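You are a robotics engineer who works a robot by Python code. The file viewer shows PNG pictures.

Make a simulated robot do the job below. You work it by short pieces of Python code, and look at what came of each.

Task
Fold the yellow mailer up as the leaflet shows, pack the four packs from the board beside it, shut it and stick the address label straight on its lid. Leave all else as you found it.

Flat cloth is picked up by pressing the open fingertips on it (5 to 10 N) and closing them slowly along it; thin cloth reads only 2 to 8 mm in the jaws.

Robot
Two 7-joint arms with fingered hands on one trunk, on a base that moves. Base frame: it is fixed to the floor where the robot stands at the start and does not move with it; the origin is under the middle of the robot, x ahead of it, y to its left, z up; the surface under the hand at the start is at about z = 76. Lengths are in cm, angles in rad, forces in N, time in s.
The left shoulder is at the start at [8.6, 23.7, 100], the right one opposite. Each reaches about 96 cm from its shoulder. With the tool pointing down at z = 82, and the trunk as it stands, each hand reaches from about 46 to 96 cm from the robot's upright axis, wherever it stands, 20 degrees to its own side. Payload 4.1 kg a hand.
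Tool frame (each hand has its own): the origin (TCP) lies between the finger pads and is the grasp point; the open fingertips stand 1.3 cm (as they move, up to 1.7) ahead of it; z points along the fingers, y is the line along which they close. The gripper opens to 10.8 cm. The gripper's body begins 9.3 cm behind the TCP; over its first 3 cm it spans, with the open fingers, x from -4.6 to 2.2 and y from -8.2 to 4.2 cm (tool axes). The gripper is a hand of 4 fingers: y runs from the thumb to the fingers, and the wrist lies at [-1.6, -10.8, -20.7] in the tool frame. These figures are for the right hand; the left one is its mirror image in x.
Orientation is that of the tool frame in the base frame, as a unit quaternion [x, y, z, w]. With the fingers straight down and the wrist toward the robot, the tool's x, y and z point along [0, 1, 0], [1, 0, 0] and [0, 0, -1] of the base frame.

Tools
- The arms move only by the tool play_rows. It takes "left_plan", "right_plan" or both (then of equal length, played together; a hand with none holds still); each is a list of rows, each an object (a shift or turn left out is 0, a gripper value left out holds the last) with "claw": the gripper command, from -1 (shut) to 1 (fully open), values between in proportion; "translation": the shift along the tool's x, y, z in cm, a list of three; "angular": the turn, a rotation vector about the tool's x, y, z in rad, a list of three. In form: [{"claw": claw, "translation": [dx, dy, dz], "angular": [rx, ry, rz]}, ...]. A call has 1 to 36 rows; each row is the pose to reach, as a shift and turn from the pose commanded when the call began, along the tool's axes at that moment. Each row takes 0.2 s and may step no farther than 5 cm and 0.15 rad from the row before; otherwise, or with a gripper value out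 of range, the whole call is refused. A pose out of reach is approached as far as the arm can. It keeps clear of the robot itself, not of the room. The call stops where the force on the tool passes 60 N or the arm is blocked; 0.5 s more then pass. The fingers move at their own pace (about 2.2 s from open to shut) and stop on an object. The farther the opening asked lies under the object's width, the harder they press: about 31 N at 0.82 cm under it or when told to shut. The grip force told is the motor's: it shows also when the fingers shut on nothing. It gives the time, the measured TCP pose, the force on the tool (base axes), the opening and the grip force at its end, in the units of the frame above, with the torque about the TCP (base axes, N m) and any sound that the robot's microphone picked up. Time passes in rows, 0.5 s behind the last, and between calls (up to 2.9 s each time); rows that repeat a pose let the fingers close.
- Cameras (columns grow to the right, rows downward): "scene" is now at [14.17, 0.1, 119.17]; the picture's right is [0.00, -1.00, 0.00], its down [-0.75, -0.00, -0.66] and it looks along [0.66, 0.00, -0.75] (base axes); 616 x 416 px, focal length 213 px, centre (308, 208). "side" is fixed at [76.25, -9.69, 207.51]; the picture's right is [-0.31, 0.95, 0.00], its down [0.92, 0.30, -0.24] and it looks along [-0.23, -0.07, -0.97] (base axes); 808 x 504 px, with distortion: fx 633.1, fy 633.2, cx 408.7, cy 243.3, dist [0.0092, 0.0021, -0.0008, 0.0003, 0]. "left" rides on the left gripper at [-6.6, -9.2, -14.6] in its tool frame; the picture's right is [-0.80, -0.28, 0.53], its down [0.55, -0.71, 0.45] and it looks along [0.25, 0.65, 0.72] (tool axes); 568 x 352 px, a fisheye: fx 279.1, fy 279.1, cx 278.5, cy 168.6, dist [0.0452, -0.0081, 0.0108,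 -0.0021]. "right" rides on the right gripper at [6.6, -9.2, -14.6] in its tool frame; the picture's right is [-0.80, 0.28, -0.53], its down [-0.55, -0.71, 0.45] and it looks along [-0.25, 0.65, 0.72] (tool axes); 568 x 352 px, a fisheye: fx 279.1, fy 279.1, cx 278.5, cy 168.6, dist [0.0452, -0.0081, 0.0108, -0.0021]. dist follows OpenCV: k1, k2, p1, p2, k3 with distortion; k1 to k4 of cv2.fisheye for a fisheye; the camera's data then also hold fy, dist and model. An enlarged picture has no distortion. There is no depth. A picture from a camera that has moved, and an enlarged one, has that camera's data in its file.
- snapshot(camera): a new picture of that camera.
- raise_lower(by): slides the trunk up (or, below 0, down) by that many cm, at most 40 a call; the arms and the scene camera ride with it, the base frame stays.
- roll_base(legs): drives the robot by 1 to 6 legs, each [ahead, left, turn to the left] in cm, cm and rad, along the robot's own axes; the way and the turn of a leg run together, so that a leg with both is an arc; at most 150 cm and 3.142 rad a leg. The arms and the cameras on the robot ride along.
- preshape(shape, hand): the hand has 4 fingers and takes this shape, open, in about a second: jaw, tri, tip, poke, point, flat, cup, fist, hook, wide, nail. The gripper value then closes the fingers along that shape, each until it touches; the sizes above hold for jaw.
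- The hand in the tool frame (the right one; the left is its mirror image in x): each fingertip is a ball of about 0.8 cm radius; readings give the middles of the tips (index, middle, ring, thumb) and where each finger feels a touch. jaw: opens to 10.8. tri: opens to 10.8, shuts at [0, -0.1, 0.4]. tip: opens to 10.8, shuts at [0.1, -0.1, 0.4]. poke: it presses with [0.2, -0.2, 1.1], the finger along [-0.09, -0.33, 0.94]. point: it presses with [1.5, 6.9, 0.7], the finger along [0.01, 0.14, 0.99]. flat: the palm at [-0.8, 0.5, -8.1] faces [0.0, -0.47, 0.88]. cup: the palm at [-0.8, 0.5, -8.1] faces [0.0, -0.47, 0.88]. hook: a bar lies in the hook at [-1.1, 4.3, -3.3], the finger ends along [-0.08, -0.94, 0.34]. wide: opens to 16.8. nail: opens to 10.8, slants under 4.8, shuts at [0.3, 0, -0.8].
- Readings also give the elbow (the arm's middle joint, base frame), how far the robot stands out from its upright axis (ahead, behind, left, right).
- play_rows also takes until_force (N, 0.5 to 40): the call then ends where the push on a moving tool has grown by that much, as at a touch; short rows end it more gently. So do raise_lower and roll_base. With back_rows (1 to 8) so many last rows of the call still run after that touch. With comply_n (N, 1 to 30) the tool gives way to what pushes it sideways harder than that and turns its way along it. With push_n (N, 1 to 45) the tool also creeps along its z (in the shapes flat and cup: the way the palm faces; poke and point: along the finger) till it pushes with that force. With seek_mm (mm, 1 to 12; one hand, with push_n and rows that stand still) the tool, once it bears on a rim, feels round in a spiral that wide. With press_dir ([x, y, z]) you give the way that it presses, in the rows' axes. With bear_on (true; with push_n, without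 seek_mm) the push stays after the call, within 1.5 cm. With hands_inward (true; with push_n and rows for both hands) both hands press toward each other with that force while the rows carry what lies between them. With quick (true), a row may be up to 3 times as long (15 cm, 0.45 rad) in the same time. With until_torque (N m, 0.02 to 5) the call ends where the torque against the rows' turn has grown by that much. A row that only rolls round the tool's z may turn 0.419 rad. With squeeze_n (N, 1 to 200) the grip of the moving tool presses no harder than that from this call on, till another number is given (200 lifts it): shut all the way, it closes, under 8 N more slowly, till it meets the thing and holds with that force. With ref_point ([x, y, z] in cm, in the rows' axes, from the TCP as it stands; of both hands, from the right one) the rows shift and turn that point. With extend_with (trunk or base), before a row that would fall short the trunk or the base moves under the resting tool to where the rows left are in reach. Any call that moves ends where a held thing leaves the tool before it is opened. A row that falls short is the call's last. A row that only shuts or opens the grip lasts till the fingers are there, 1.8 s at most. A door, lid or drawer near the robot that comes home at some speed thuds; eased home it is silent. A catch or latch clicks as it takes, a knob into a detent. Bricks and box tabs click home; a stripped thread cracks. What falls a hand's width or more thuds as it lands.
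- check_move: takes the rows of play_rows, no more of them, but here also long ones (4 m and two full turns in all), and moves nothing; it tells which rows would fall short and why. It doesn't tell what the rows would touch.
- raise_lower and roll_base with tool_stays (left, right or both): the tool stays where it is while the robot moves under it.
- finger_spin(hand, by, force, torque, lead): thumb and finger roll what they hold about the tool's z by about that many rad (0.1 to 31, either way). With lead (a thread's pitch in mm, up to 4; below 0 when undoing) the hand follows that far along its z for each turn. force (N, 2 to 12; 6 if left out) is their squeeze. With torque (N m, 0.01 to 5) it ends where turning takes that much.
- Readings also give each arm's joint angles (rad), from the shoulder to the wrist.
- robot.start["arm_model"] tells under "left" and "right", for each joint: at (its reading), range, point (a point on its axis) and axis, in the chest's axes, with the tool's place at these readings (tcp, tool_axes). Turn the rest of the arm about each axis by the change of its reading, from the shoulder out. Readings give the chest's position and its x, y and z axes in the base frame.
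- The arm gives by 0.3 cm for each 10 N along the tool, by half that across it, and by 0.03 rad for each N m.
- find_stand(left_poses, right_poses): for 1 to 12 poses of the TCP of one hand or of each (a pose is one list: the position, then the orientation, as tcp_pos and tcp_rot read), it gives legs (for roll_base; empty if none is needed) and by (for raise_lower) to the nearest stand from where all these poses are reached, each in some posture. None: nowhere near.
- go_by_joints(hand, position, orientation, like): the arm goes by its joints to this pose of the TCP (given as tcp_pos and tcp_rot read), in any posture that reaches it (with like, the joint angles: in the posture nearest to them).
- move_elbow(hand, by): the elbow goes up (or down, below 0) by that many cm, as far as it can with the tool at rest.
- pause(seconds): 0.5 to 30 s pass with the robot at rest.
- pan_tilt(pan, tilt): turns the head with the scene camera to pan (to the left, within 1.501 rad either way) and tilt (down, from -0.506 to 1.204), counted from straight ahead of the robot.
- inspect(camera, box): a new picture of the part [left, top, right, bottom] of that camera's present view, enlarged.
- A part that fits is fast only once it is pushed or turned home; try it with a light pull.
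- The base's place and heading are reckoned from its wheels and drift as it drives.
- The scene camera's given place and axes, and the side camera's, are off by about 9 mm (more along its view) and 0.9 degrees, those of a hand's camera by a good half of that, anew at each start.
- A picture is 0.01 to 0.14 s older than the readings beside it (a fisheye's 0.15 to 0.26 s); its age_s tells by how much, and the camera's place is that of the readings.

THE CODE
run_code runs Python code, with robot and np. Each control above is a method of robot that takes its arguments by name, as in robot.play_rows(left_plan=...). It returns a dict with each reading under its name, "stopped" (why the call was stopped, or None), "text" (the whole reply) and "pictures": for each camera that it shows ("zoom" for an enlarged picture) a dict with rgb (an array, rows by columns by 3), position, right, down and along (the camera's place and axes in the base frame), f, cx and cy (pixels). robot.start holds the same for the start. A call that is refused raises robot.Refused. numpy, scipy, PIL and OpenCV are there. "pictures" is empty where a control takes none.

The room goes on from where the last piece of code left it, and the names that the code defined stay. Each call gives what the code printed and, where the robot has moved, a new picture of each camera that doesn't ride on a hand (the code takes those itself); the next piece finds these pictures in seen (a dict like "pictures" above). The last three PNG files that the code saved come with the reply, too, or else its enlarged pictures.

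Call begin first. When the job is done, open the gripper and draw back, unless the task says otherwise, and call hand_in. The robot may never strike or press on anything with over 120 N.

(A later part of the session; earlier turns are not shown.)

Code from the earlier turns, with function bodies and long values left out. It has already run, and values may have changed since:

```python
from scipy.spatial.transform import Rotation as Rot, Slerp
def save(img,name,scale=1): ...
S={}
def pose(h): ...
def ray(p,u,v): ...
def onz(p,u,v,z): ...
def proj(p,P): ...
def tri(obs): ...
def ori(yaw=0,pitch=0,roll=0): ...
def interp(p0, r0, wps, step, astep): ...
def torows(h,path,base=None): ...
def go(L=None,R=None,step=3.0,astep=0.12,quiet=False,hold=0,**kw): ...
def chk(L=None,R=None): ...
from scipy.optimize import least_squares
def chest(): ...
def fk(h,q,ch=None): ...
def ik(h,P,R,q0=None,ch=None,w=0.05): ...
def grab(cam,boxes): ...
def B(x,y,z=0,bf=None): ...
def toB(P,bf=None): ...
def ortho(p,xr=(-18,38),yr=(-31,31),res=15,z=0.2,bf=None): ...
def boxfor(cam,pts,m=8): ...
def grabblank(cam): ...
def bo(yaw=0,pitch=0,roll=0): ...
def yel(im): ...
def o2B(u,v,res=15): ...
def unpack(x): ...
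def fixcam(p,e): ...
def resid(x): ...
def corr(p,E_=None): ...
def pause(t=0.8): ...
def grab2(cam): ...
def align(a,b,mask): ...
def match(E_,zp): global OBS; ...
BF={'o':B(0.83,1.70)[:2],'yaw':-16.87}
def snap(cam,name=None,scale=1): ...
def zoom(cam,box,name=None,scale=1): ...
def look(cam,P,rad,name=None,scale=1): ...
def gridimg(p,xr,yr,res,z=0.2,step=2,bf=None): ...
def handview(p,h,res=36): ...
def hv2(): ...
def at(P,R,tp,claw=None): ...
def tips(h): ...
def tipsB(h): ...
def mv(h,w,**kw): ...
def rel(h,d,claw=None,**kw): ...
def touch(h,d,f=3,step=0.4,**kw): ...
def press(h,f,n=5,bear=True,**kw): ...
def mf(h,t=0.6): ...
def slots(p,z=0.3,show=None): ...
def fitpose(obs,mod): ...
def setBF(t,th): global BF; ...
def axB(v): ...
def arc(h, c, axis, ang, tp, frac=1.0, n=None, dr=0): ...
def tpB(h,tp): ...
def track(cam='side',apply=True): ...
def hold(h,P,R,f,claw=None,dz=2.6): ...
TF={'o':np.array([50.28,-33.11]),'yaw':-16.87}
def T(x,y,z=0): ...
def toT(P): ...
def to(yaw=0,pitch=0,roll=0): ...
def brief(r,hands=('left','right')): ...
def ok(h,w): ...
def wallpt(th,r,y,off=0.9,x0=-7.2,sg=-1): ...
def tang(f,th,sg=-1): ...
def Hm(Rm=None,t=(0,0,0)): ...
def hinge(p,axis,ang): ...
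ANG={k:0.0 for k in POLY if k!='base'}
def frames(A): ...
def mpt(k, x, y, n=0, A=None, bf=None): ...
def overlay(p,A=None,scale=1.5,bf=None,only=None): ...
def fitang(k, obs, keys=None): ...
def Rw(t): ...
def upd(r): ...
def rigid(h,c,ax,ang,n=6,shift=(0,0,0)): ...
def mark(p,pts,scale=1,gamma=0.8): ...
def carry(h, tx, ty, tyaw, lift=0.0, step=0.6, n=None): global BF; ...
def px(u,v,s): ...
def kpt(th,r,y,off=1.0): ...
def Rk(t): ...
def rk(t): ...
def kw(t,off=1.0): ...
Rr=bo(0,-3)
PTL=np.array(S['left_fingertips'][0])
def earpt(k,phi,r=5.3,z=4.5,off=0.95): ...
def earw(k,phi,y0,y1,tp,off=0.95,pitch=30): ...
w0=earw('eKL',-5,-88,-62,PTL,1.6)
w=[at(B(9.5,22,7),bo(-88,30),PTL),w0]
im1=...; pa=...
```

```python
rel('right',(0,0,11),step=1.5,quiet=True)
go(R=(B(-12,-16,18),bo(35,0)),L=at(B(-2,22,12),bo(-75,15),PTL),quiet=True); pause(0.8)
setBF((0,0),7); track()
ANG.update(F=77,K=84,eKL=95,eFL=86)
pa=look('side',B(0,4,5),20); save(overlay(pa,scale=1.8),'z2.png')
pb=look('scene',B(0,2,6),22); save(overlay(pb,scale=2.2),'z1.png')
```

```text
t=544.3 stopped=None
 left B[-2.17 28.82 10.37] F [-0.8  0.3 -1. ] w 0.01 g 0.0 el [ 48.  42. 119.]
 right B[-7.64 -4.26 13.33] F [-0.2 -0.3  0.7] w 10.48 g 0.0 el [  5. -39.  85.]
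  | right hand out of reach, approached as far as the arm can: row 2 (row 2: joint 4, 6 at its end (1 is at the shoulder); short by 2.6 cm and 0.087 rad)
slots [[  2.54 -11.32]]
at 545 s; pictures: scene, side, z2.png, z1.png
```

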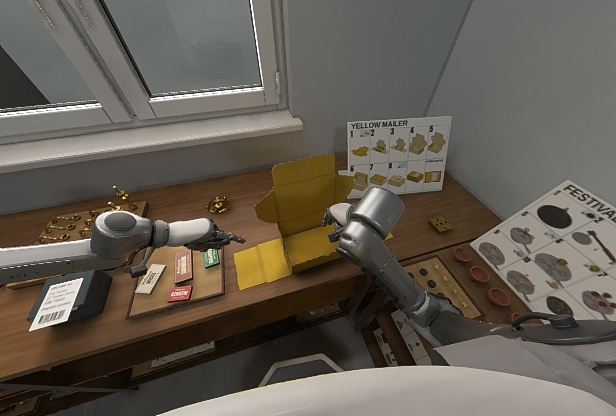

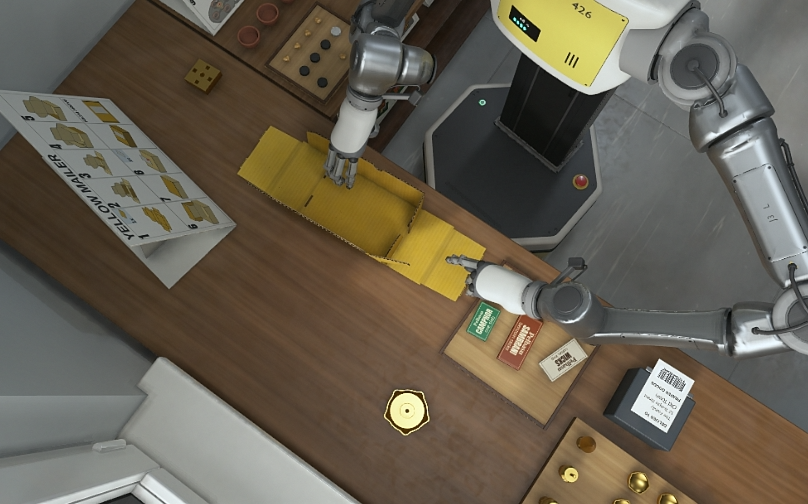

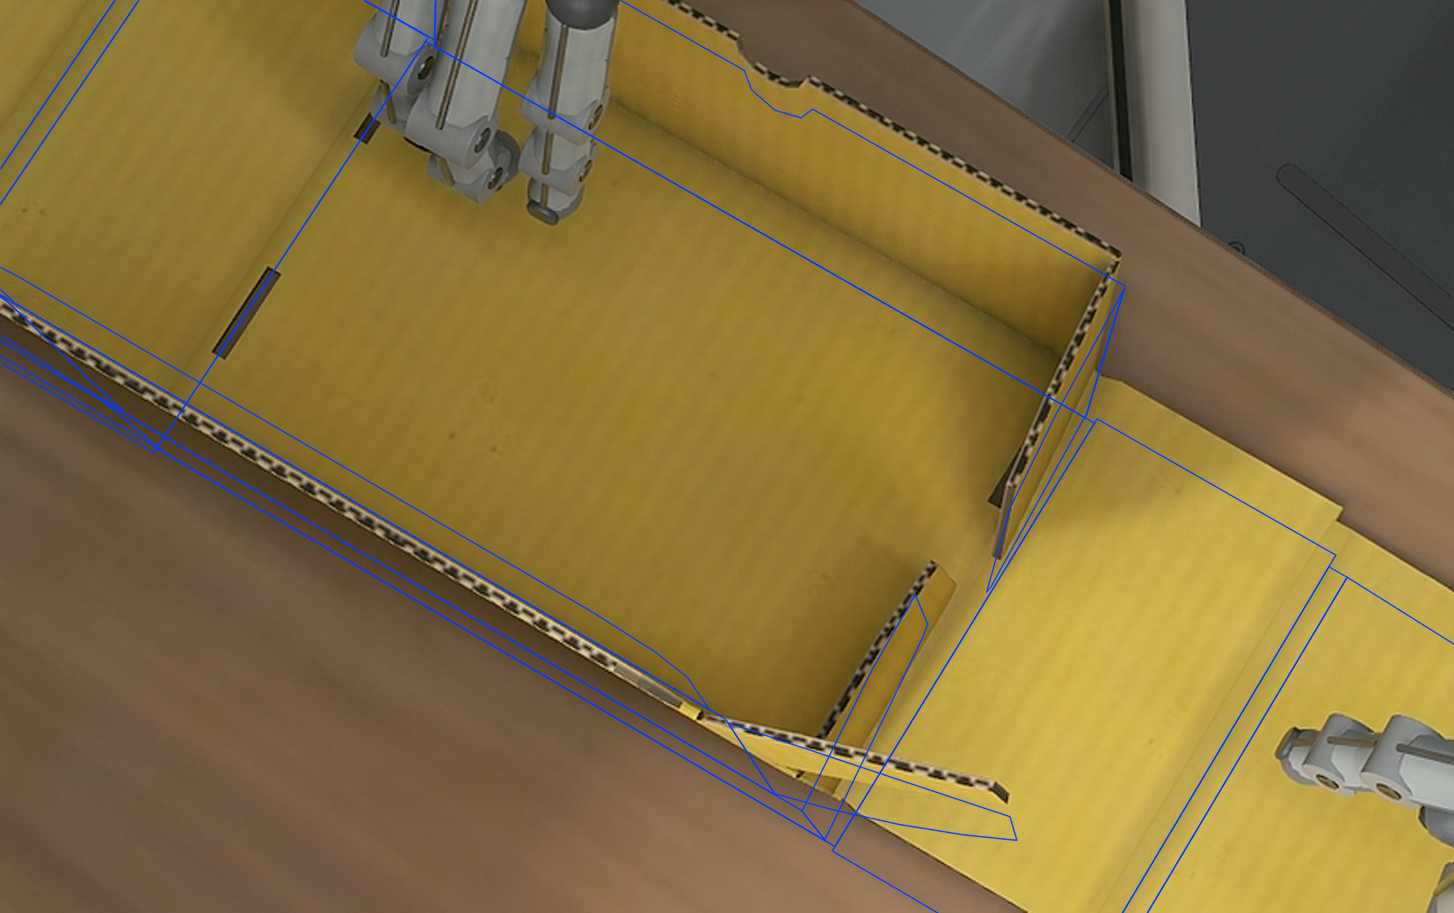

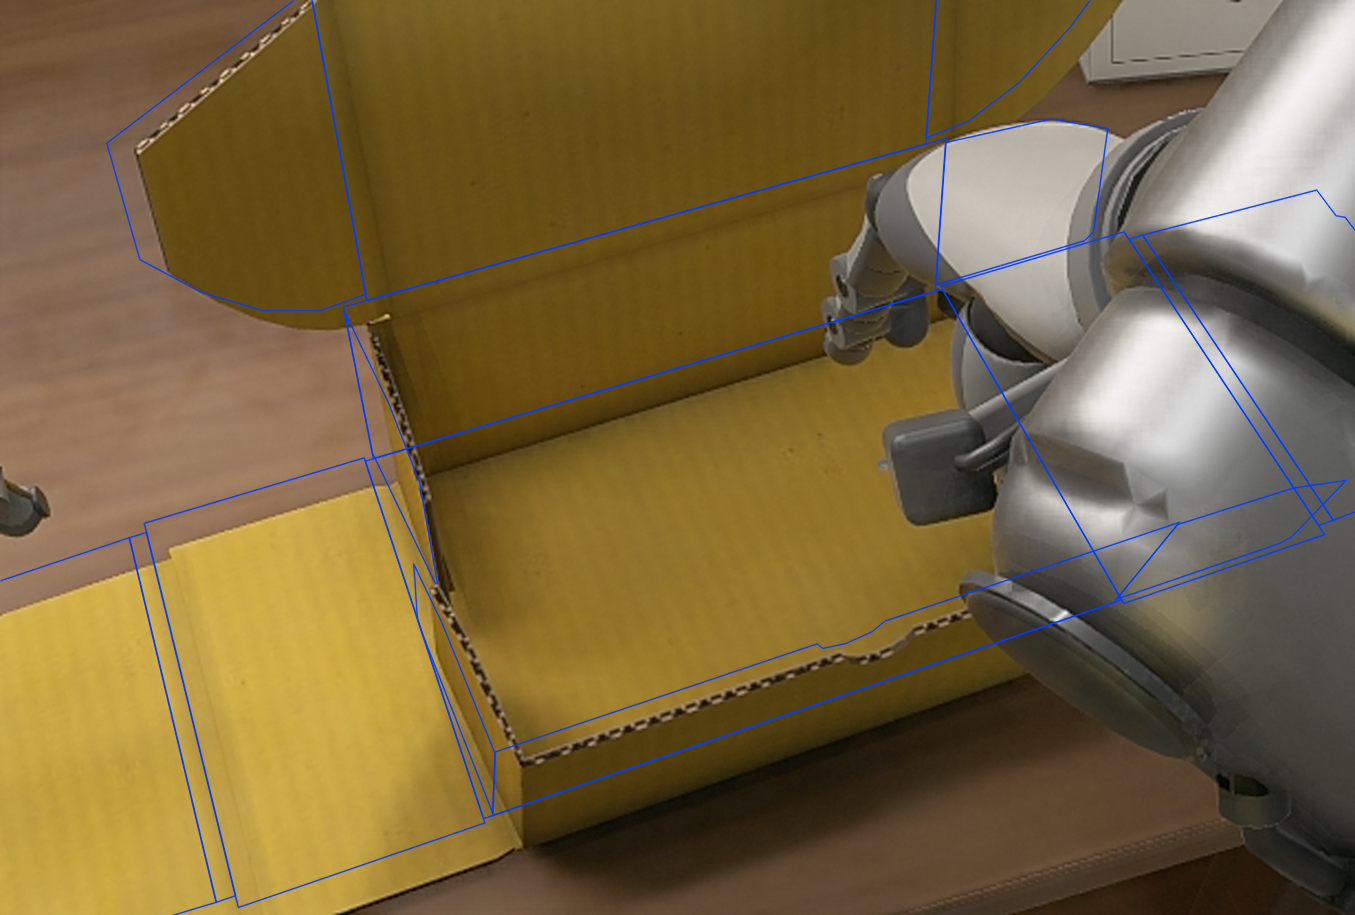

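```python
def fitall(obs,keys,pose_=True):
    global BF
    def mk(a):
        A=dict(ANG); A.update(zip(keys,a[3:])); bf={'o':B(a[0],a[1])[:2],'yaw':BF['yaw']+a[2]} if pose_ else BF
        return A,bf
    def f(a):
        A,bf=mk(a); return np.concatenate([proj(p,mpt(pk,x,y,0,A,bf))[0]-[u,v] for p,u,v,pk,x,y in obs]+[0.02*(a-a0)])
    a0=np.r_[0,0,0,[ANG[q] for q in keys]]
    s=least_squares(f,a0,loss='soft_l1'); A,bf=mk(s.x); ANG.update({k:float(A[k]) for k in keys}); BF=bf
    print({k:round(ANG[k],1) for k in keys},'T',toT(B(0,0))[:2],round(BF['yaw']-TF['yaw'],2),'res',np.abs(s.fun[:2*len(obs)]).reshape(-1,2).max(1).round(1))
def O(p,s,*l): return [(p,*px(u,v,s),k,x,y) for u,v,k,x,y in l]
fitall(O(pa,1.8,(246,313,'base',3.78,-10.7),(1342,509,'sL',-7.35,19.25),(1119,255,'F',-15.05,11.05),(738,37,'F',-15.05,-1.1),(808,78,'F',-15.05,1.1),(1011,485,'eFL',-13.25,17.75),(934,565,'eKL',13.25,17.75),(995,785,'wL',26,17.15),(693,712,'lid',29.05,10.25))+
 O(pb,2.2,(169,548,'sL',7.35,19.25),(522,764,'F',-15.05,11.05),(372,323,'K',15.05,11.05),(139,151,'wL',26,17.15)),['F','K','lid','eFL','eKL','wL'])
print(S['right_joint angles'])
for tgt in((B(-5,-3,16),bo(0,0)),(B(-4,-3,16),bo(-10,0))): print(ok('right',tgt))
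go(R=(B(-5,-1,16),bo(-8,0)))
r=upd(robot.move_elbow(hand='right',by=20)); brief(r,('right',)); print(S['right_joint angles'])
```

```text
{'F': 81.6, 'K': 80.9, 'lid': -0.0, 'eFL': 83.9, 'eKL': 89.2, 'wL': 18.1} T [-7.85  0.2 ] 4.18 res [0.8 1.5 0.3 0.7 0.7 0.9 0.4 1.3 3.2 0.8 0.6 1.8 1.9]
[0.267, 0.333, -0.553, 2.517, 0.166, -2.009, 0.628]
True
True
t=545.7 stopped=None
 right B[-6.25 -2.42 13.86] F [-0.3  0.  -0.2] w 10.48 g 0.0 el [  6. -41.  86.]
  | right hand out of reach, approached as far as the arm can: row 1 (row 1: joint 4, 6 at its end (1 is at the shoulder); short by 0.9 cm and 0.035 rad)
t=546.1 stopped=None
 right B[-6.3  -2.32 13.78] F [-0.3 -0.5 -0.2] w 10.48 g 0.0 el [  6. -41.  86.]
  | right hand out of reach, approached as far as the arm can: row 1
[0.302, 0.367, -0.599, 2.517, 0.157, -2.012, 0.716]
at 546 s; pictures: scene, side
```

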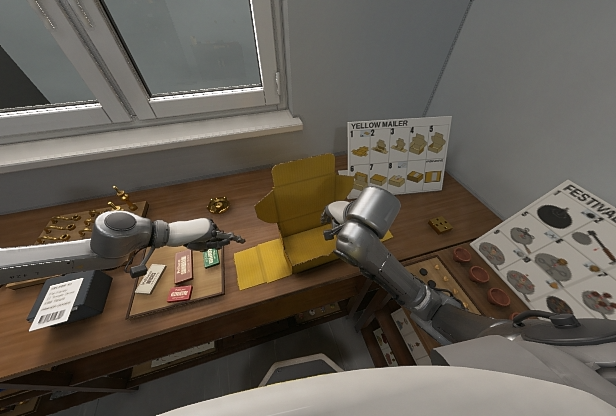

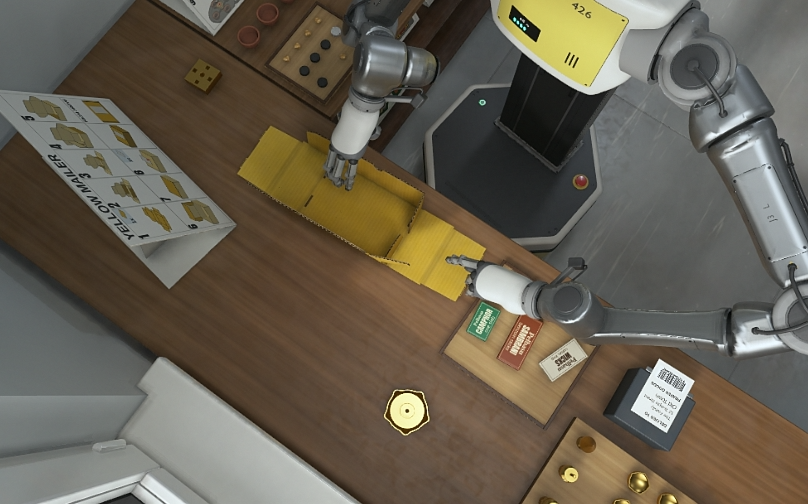

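```python
r=upd(robot.raise_lower(by=14,tool_stays='both')); brief(r); print(S['right_joint angles'],S['chest position'])
r=upd(robot.move_elbow(hand='right',by=15)); brief(r,('right',)); print(S['right_joint angles'])
upd(robot.pan_tilt(pan=-0.15,tilt=0.98));
```

```text
t=548.7 stopped=None
 left B[ 2.56 29.43 10.34] F [-0.7  0.   0.3] w 0.01 g 0.1 el [ 46.  41. 121.]
 right B[-6.32 -2.24 13.72] F [ 1.2  0.6 -0.4] w 10.48 g 0.0 el [ -4. -39.  98.]
[0.065, 0.426, -0.712, 2.262, -0.014, -1.534, 0.702] [0.38, -0.11, 133.21]
t=550.2 stopped=None
 right B[-6.34 -2.35 13.87] F [-0.9 -0.2 -0.7] w 10.48 g 0.1 el [  4. -57. 113.]
[0.572, 0.904, -1.374, 2.302, 0.096, -1.368, 1.471]
at 551 s; pictures: scene, side
```

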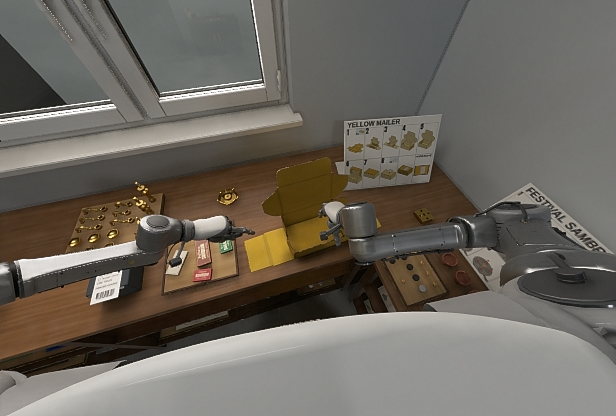

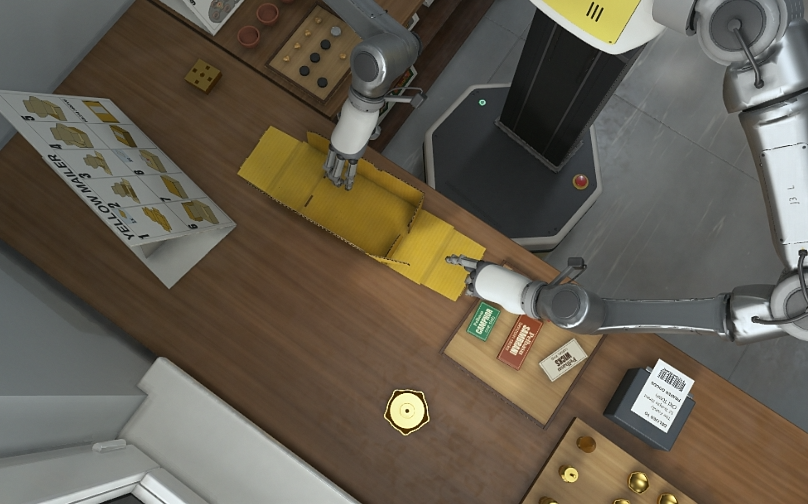

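```python
upd(robot.preshape(shape='jaw',hand='left')); upd(robot.preshape(shape='point',hand='right')); pause(0.5)
PTR=np.array(S['right_fingertips'][0]); print(PTR)
def earw(k,phi,y0,y1,tp,off=0.95,pitch=28,z=4.0):
    return at(earpt(k,phi,off=off,z=z),bo(np.interp(phi,[0,100],[y0,y1]),pitch),tp)
wr=[at(B(-6,-12,15),bo(40,15),PTR),at(B(-10.5,-21,10),bo(80,28),PTR)]
wl=[(B(-4,16,15),bo(-80,5),1.0),(B(-2.2,2.0,13),bo(-88,1),1.0)]
if ok('right',wr+[earw('eFR',p_,85,90,PTR) for p_ in(-5,30,60,90,120)]) and ok('left',wl+[(B(-2.2,2,1.3),bo(-88,1))]):
    go(R=wr); go(L=wl)
    go(L=(B(-2.2,2.0,2.6),bo(-88,1)),step=1.5,until_force=4,quiet=True); touch('left',(0,0,-1.8),3,0.2,quiet=True); press('left',14,6); print(S['left_touch'])
```

```text
[1.46 6.72 0.04]
t=558.2 stopped=None
 right B[-10.17 -27.01   6.73] F [-0.4  0.4 -0.8] w 10.38 g 0.0 el [ -2. -60. 117.]
t=560.9 stopped=None
 left B[-2.25  1.93 13.03] F [ 0.5 -0.2 -0.4] w 10.61 g 0.0 el [ 54.   6. 132.]
t=568.4 stopped=stopped in row 9 (left hand): the force on the tool changed by as much as was asked; the commanded pose now li
 left B[-2.1   2.3   1.44] F [ 0.1 -1.1  0. ] w 10.61 g 0.0 el [ 52.   7. 121.] touch [None, [1.05, 6.46, 1.28], None, None]
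t=570.0 stopped=None
 left B[-2.04  2.01  1.32] F [-0.8  5.3 14.8] w 10.57 g 0.1 el [ 52.   8. 120.] touch [None, [0.94, 6.31, 1.33], None, [0.79, -6.15, 0.89]]
[None, [0.94, 6.31, 1.33], None, [0.79, -6.15, 0.89]]
at 570 s; pictures: scene, side
```

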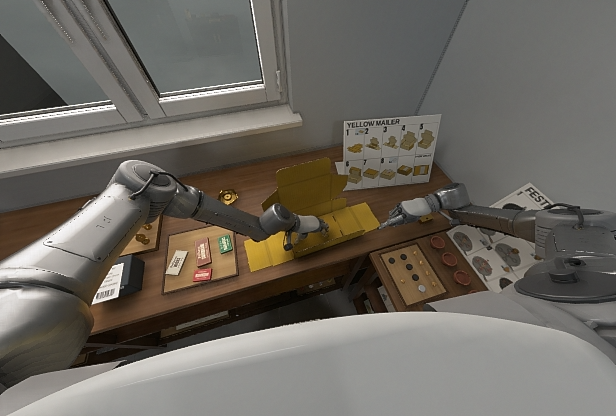

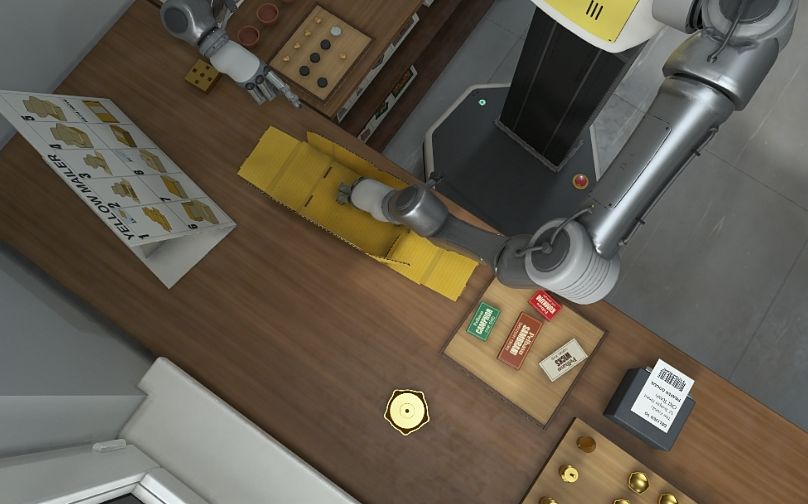

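```python
def foldear(h,k,y0,y1,tp,top,start=-5):
    for a,b in((start,45),(45,90),(90,top)):
        if b<=a: continue
        r=mv(h,[earw(k,p_,y0,y1,tp) for p_ in np.linspace(max(a,start),b,10)[1:]],quiet=True); f=mf(h,0.6); print(k,b,f,tipsB(h)[0],S[h+'_touch'])
    ANG[k]=top; pa=look('side',B(0,(1 if k[2]=='L' else -1)*10,5),13); im=overlay(pa,scale=1.1)
    mv(h,[earw(k,p_,y0,y1,tp) for p_ in np.linspace(top,62,10)[1:]],quiet=True); ANG[k]=87
    return im
go(R=earw('eFR',-5,85,90,PTR,1.6),step=1.5,until_force=3)
im1=foldear('right','eFR',85,90,PTR,121)
w=[at(B(0,-22,7),bo(88,28),PTR),at(B(9.8,-21.5,6),bo(80,28),PTR),earw('eKR',-5,80,62,PTR,1.6)]
if ok('right',w):
    go(R=w,step=1.5,until_force=3)
    im2=foldear('right','eKR',80,62,PTR,118)
    go(R=at(B(-3,-25,9),bo(75,25),PTR),quiet=True); pause(0.8)
    save(np.hstack([im1,im2]),'z2.png')
    pa=look('side',B(0,-9,5),14); save(overlay(pa,scale=1.6),'z1.png')
```

```text
t=573.7 stopped=None
 right B[ -8.77 -22.31   0.81] F [ 0.2  0.1 -0.6] w 10.38 g 0.1 el [  3. -56. 112.]
eFR 45 [-1.39 -1.17 -0.59] [ -4.91 -15.25   4.58] [[1.08, 7.57, 0.57], None, None, None]
eFR 90 [ 0.08 -1.07 -0.23] [ -2.6  -12.14   5.2 ] [[1.11, 7.43, 0.65], None, None, None]
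eFR 121 [ 0.47 -1.22  0.23] [-2.9  -9.12  4.88] [[1.95, 7.39, 0.6], None, None, None]
right hand would fall short: row 1, 2, 3 (row 1: the arm is stretched; short by 6.0 cm and 0.0 rad; the last pose is in reach with the trunk moved by -25.0 cm; with extend_with the robot looks for a place from which the rows are in reach)
at 584 s; pictures: scene, side, 815_zoom.png
```

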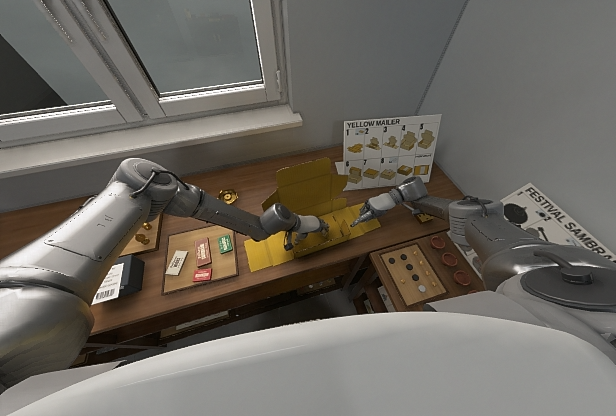

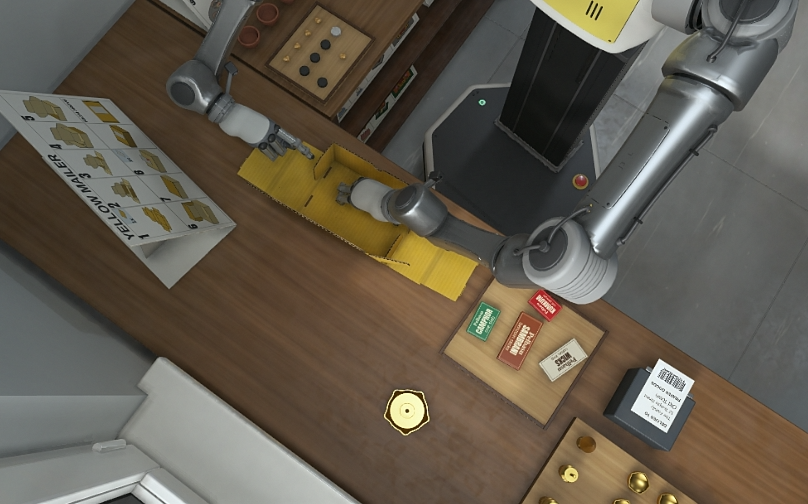

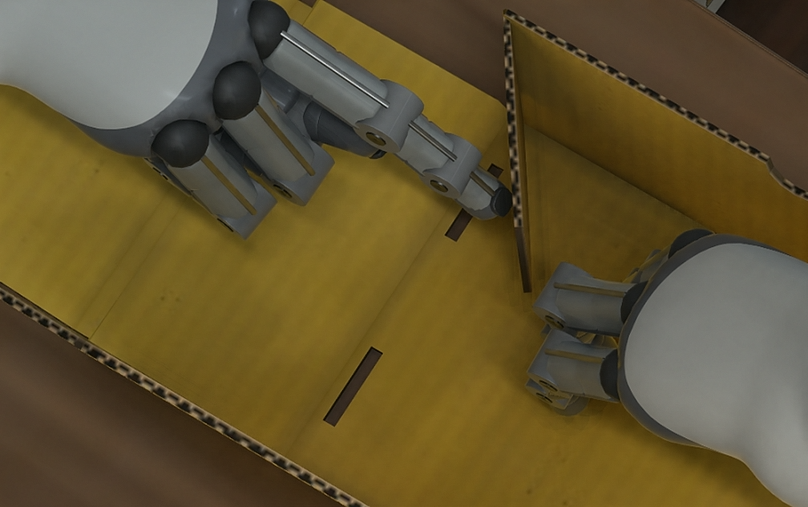

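```python
go(R=at(B(-4,-19,8),bo(70,25),PTR),quiet=True)
r=upd(robot.raise_lower(by=-9,tool_stays='both')); brief(r)
for y0 in(72,66,60):
    w=[at(B(2,-22,7),bo(y0,26),PTR),at(B(9.8,-21,6),bo(y0,28),PTR),earw('eKR',-6,y0,60,PTR,1.7)]
    if ok('right',w): break
else: w=None
print(y0)
if w:
    press('left',14,4)
    go(R=w,step=1.5,until_force=3)
    im2=foldear('right','eKR',y0,60,PTR,118)
    go(R=at(B(-3,-25,9),bo(65,22),PTR),quiet=True); pause(0.8)
    save(np.hstack([im1,im2]),'z2.png')
    pa=look('side',B(0,-9,5),14); save(overlay(pa,scale=1.6),'z1.png')
```

```text
t=588.1 stopped=None
 left B[-2.14  2.07  1.42] F [ 0.5  0.5 12.5] w 10.17 g 0.2 el [ 54.   7. 120.] touch [None, [0.87, 6.4, 1.3], None, [0.32, -6.58, 0.91]]
 right B[ -4.65 -25.19   5.35] F [-1.  -0.4 -1.1] w 10.35 g 0.1 el [ -4. -61. 113.]
72
t=589.1 stopped=None
 left B[-2.12  2.09  1.44] F [ 0.9  2.1 13.6] w 10.21 g 0.1 el [ 53.   7. 120.] touch [None, [0.87, 6.33, 1.33], None, [0.57, -6.48, 0.86]]
t=598.6 stopped=None
 right B[  9.75 -22.27   0.63] F [0.1 0.8 0. ] w 10.35 g 0.2 el [ 16. -56. 110.]
eKR 45 [ 0.59 -1.17  0.01] [  4.63 -15.38   4.59] [[2.1, 7.25, 0.52], None, None, None]
eKR 90 [ 0.52 -1.18  0.17] [  2.46 -11.92   5.13] [[1.92, 7.28, 0.63], None, None, None]
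eKR 118 [-0.44 -0.74  0.6 ] [ 2.72 -9.66  5.  ] [[1.06, 7.45, 0.59], None, None, None]
at 613 s; pictures: scene, side, z2.png, z1.png
```

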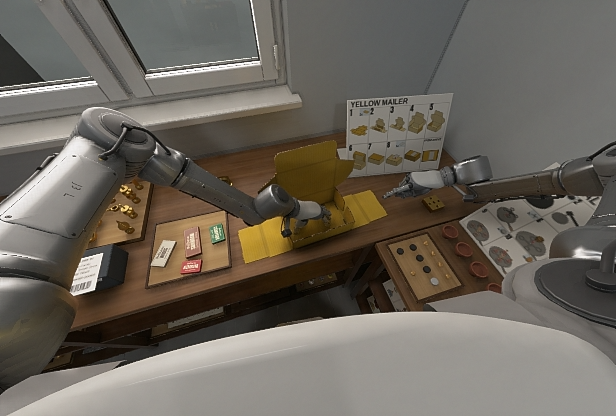

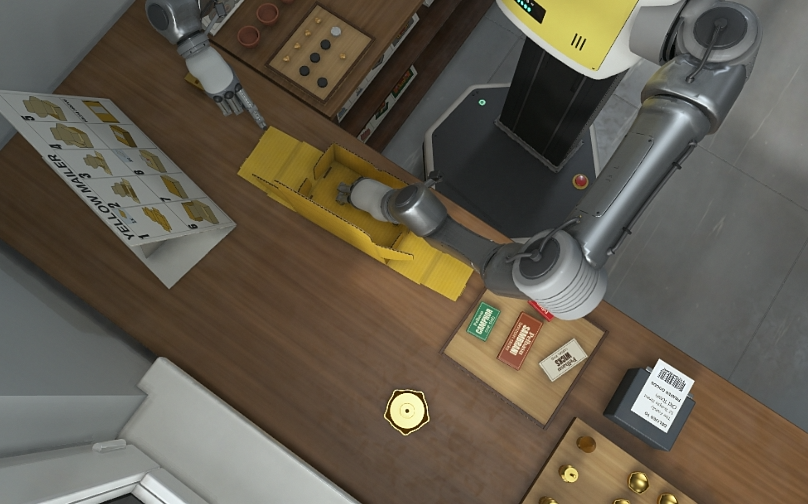

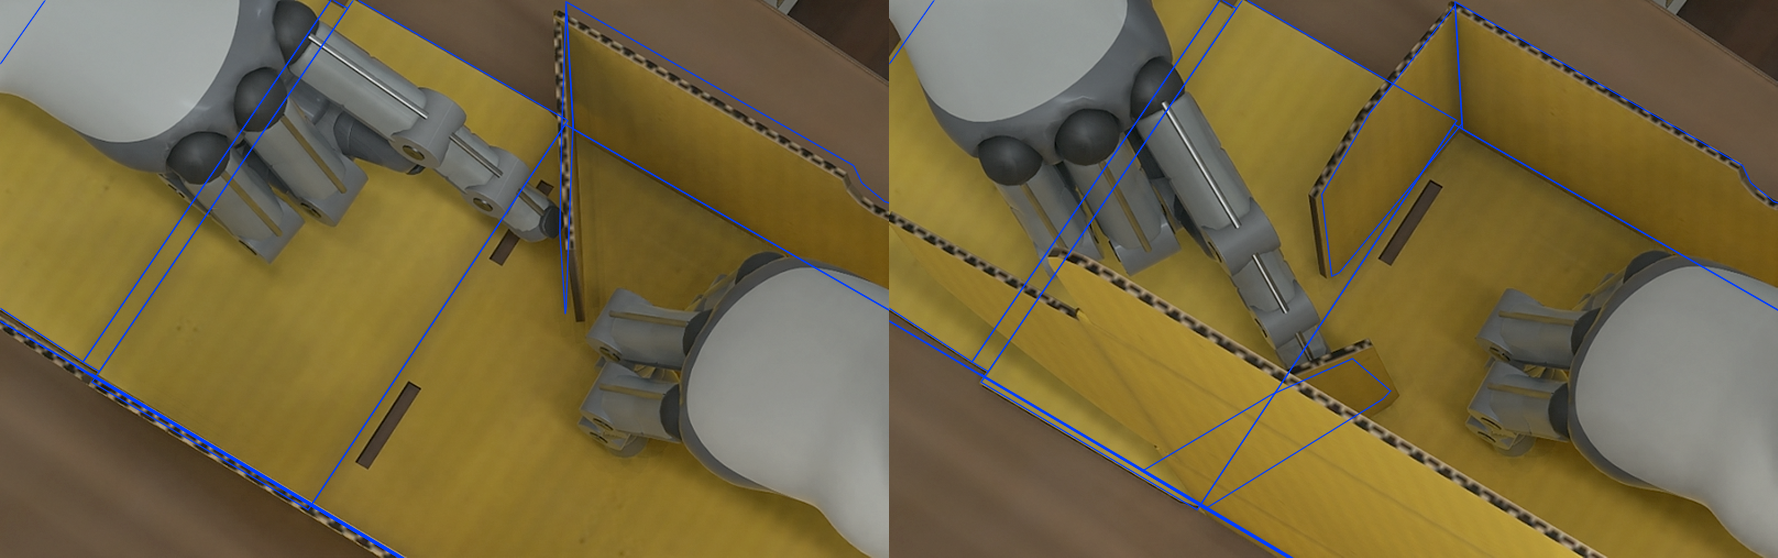

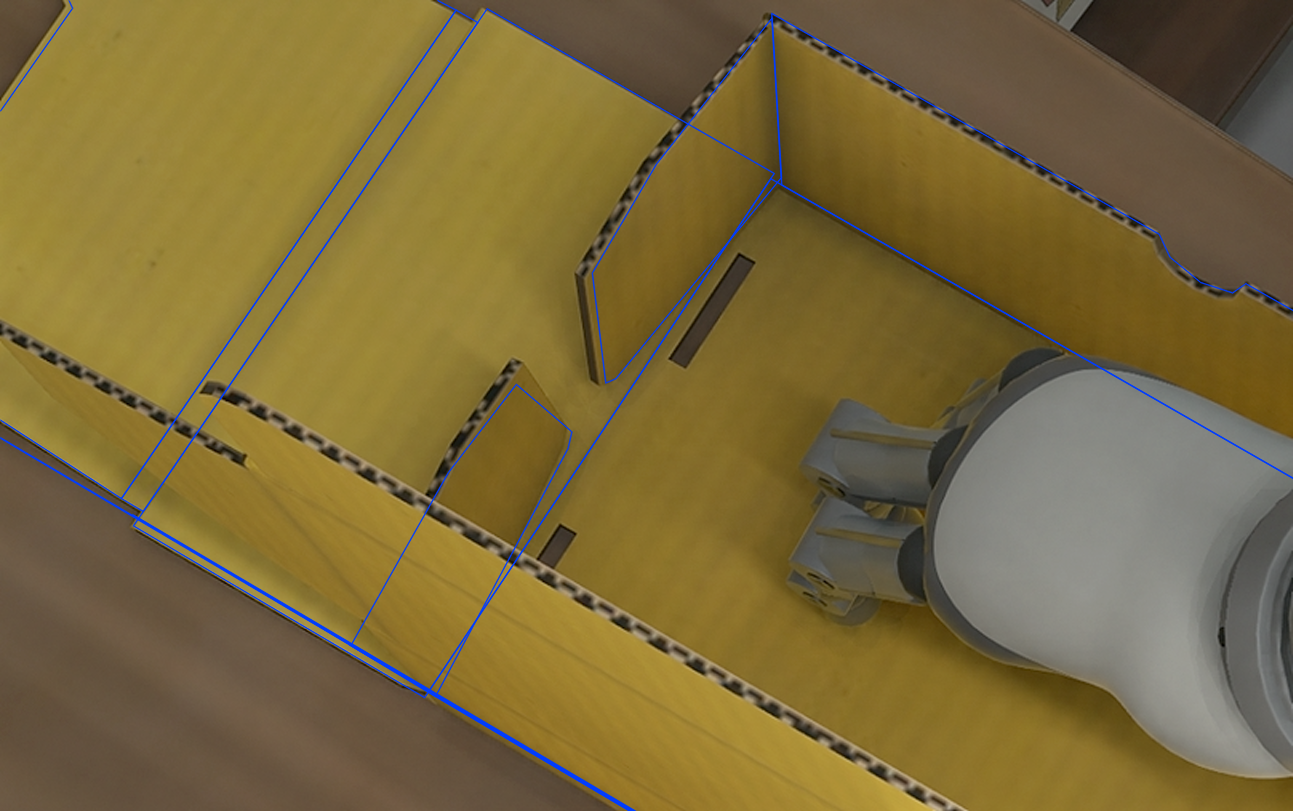

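```python
ANG.update(eFR=84,eKR=84,K=87)
rel('left',(-0.5,0,12),step=1.5,quiet=True)
go(L=[(B(-5,16,16),bo(-85,5)),(B(-4,28,14),bo(-88,25))],quiet=True)
upd(robot.preshape(shape='nail',hand='left')); 
go(R=at(B(-6,-18,15),bo(45,12),PTR),quiet=True); upd(robot.preshape(shape='jaw',hand='right'))
pw=mpt('F',-13.0,5.0); Rr=bo(-3,8)
w=[(B(-8,-4,15),bo(15,8),-0.1),(pw+[0,0,7],Rr,-0.1)]
if ok('right',w+[(pw,Rr)]):
    go(R=w,L=(None,None,-0.1)); pause(0.5)
pa=look('side',B(0,2,6),24); save(overlay(pa,scale=1.6),'z1.png')
```

```text
t=628.3 stopped=None
 left B[-4.02 28.24 13.97] F [-0.4  0.4  0.5] w 4.81 g 0.0 el [ 43.  46. 117.]
 right B[-8.04  5.22 13.04] F [ 0.1 -0.6  0.4] w 4.88 g 0.1 el [ 28. -50. 126.]
at 629 s; pictures: scene, side, z1.png
```

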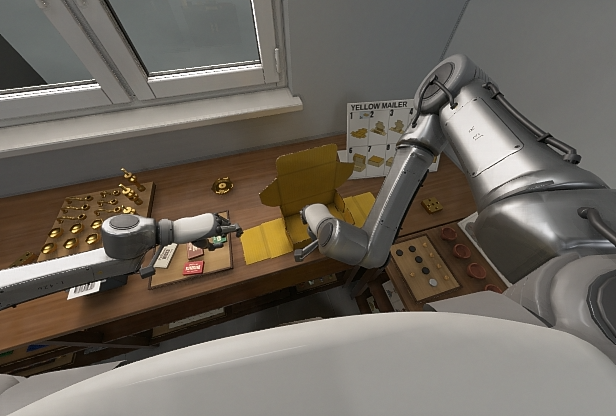

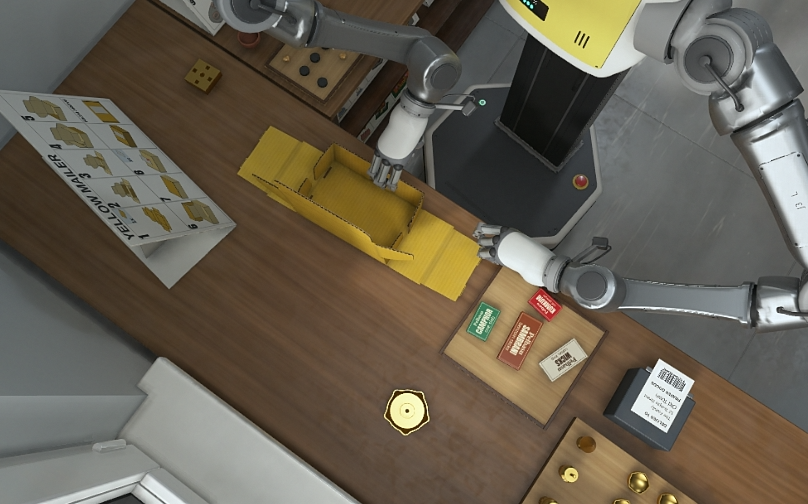

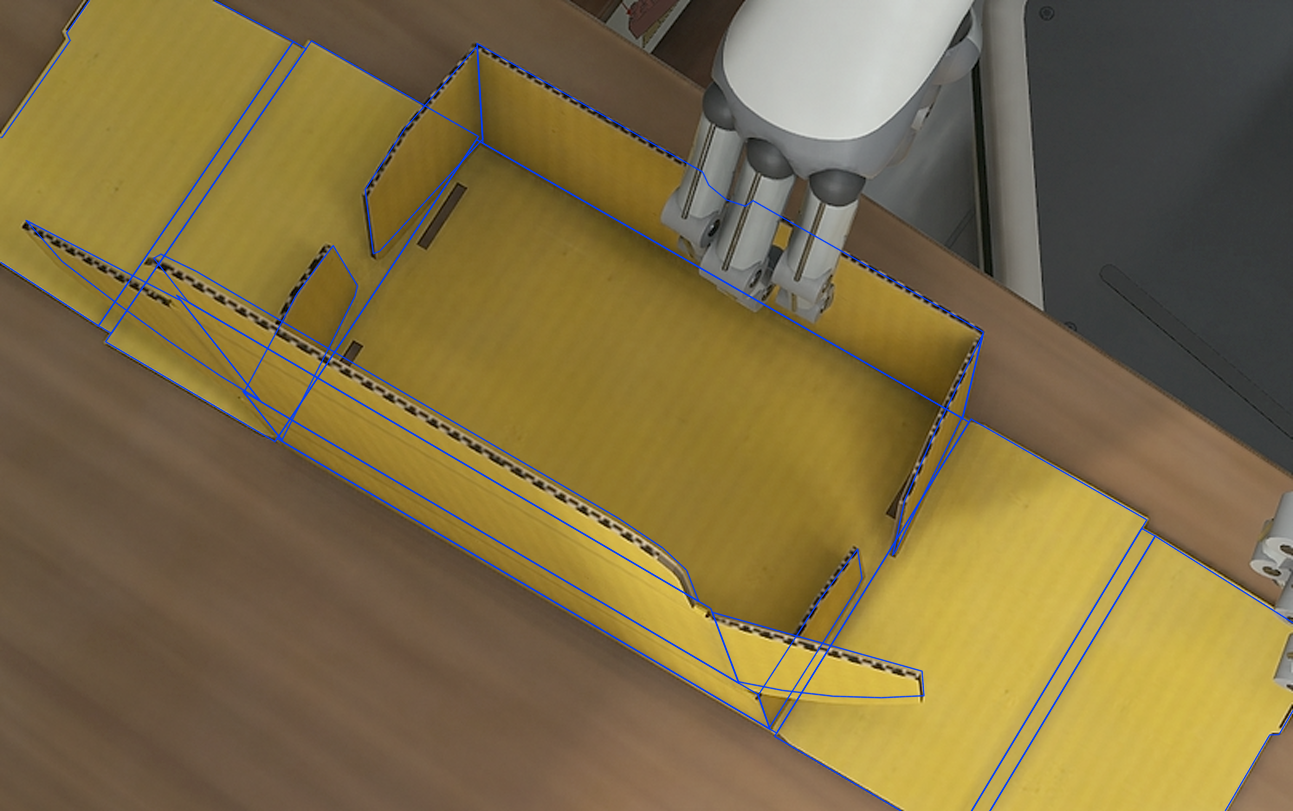

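```python
Rr=bo(2,8)
go(R=(pw,Rr),step=1.2,quiet=True)
r=go(R=(None,None,-1),hold=2,squeeze_n=14); print(mf('right'))
c0=B(6.6,-27.5); ax=B(30,-17)-c0
r=go(R=rigid('right',c0,ax,5.5,8),quiet=True); pause(0.8)
pa=look('side',B(0,22,4),14); pb=look('scene',B(0,22,4),14)
Q=Rot.from_rotvec(ax/np.linalg.norm(ax)*np.radians(5.2))
pp=[c0+Q.apply(B(x,y,0.2)-c0) for x,y in[(-6.63,27.5),(6.63,27.5),(-7.35,19.25),(7.35,19.25)]]; print(toB(np.array(pp)))
save(mark(pa,pp),'z1.png'); save(mark(pb,pp),'z2.png')
```

```text
t=633.9 stopped=None
 right B[-8.07  4.82  5.95] F [ 0.5  0.  -0.1] w 0.00 g 14.5 el [ 24. -52. 118.] touch [[0.9, -0.14, 0.41], [-0.91, -0.2, 0.41], [-2.67, -0.36, 0.2], [0.1, -0.49, 0.26]]
[-0.26 -0.05 -0.11]
[[-6.53 27.27  5.24]
 [ 6.72 27.3   4.75]
 [-7.26 19.05  4.58]
 [ 7.43 19.07  4.04]]
at 637 s; pictures: scene, side, z1.png, z2.png
```

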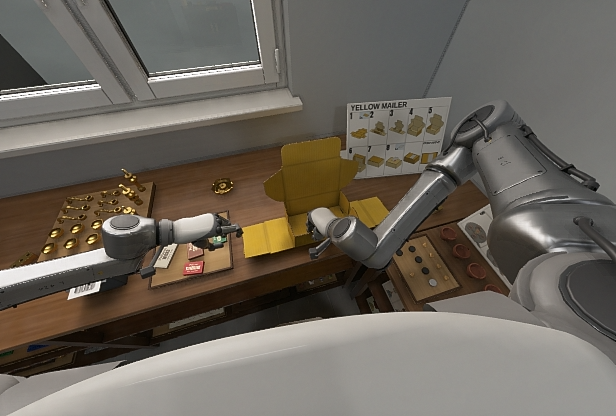

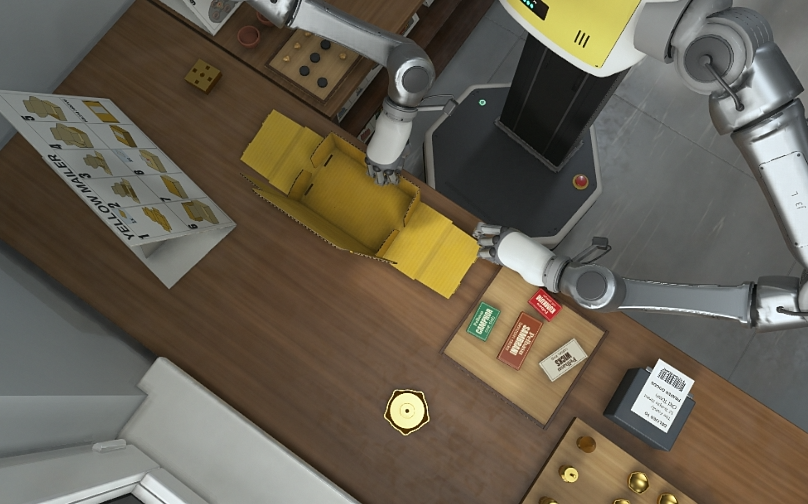

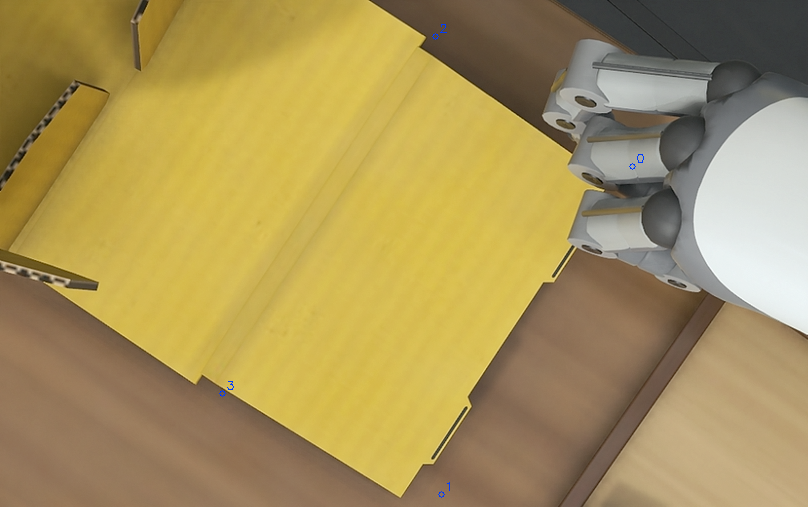

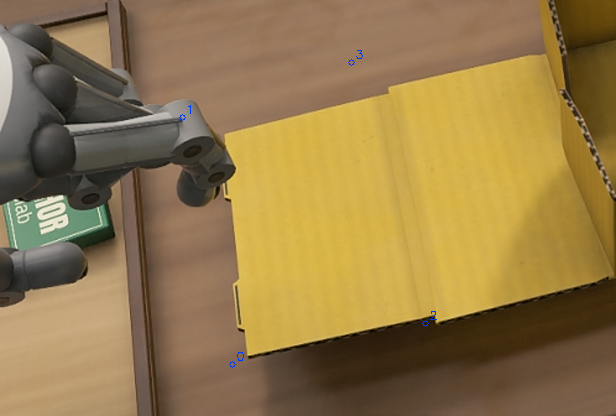

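```python
W=[]
for a,b in(((402,497),(226,133)),((196,384),(389,87)),((425,38),(437,322)),((554,282),(235,283))):
    X,e=tri([(pa,*a),(pb,*b)]); print(toB(X),e); W.append(toB(X))
```

```text
[ 7.02 26.02  1.71] [0.1463459834621737, 0.14634598346217173]
[ 7.18 17.79  1.2 ] [0.11641697194138774, 0.11641697194138485]
[-7.17 18.64  4.  ] [0.09196704396773625, 0.09196704396773835]
[-1.97 26.83  3.45] [0.13228127690034988, 0.1322812769003505]
at 637 s; pictures: none, as the robot has not moved
```

```python
r=go(R=rigid('right',c0,ax,2.0,4),quiet=True); pause(0.8)
TH=np.array(S['left_fingertips'][3]); Rl=bo(-92,33)
w=[at(B(-1.5,29.5,8),Rl,TH),at(B(-1.5,28.8,3.3),Rl,TH)]
if ok('left',w):
    go(L=w[:1],step=2,quiet=True); pause(0.6)
    pa=look('side',B(0,22,4),14); pl=look('left',B(-2,24,4),10)
    Q=Rot.from_rotvec(ax/np.linalg.norm(ax)*np.radians(2.0))
    pp=[c0+Q.apply(B(*q)-c0) for q in W]; print(toB(np.array(pp)))
    save(mark(pa,pp),'z1.png'); save(mark(pl,pp),'z2.png')
```

```text
[[ 7.05 25.94  3.41]
 [ 7.2  17.73  2.64]
 [-7.1  18.49  5.66]
 [-1.91 26.69  5.3 ]]
at 641 s; pictures: scene, side, z1.png, z2.png
```

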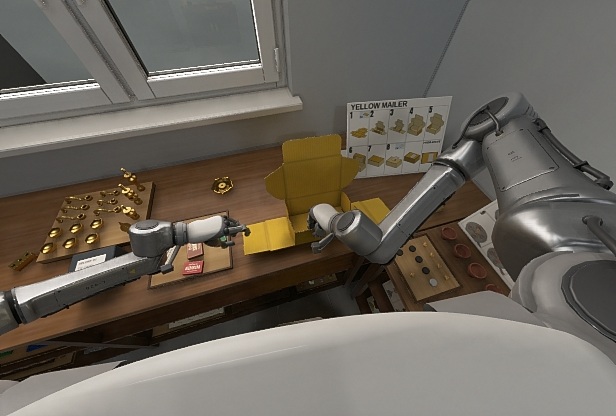

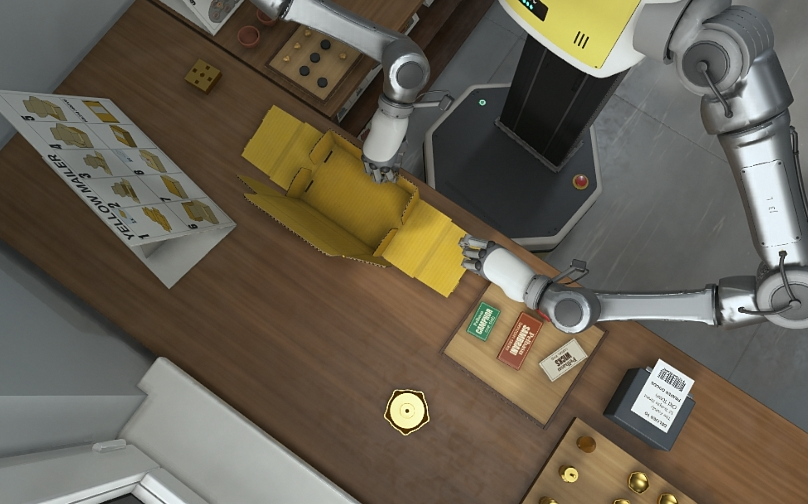

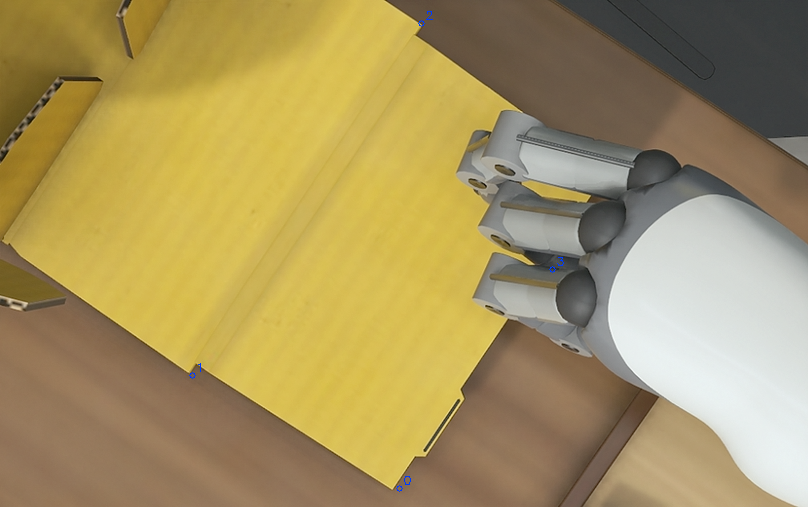

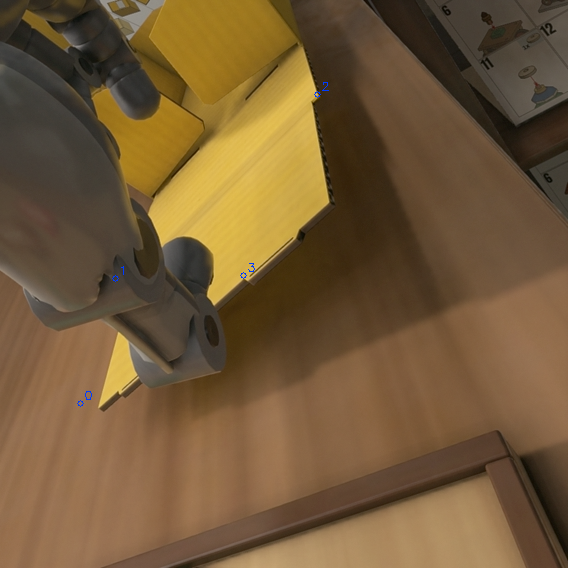

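```python
go(L=[at(B(-1.2,28.6,3.5),Rl,TH),at(B(-1.2,25.1,3.5),Rl,TH)],step=0.8,until_force=3); print(tipsB('left')[3])
r=go(R=rigid('right',c0,ax,-3.5,5),quiet=True); print(mf('left'),S['left_touch'],mf('right'))
r=go(R=rigid('right',c0,ax,-3.5,5),quiet=True); print(mf('left'),S['left_touch'],mf('right'))
go(R=(None,None,-0.6),quiet=True); go(R=(None,None,-0.1),quiet=True); pause(0.6); print(mf('left'),S['left_touch'])
pa=look('side',B(0,4,6),26); save(overlay(pa,scale=1.6),'z1.png')
```

```text
t=645.0 stopped=None
 left B[-1.41 21.71  4.41] F [0.  0.1 0. ] w 4.81 g 0.1 el [ 42.  39. 106.]
[-1.07 24.97  3.34]
[-0.32  0.02 -0.28] [None, None, None, [0.41, -2.73, -1.39]] [-0.5  -0.11 -0.14]
[ 0.2   0.12 -0.69] [None, None, None, [0.23, -2.54, -1.22]] [ 0.06 -0.13  0.27]
[-0.21  0.25 -0.65] [None, None, None, [0.25, -2.52, -1.37]]
at 654 s; pictures: scene, side, z1.png
```

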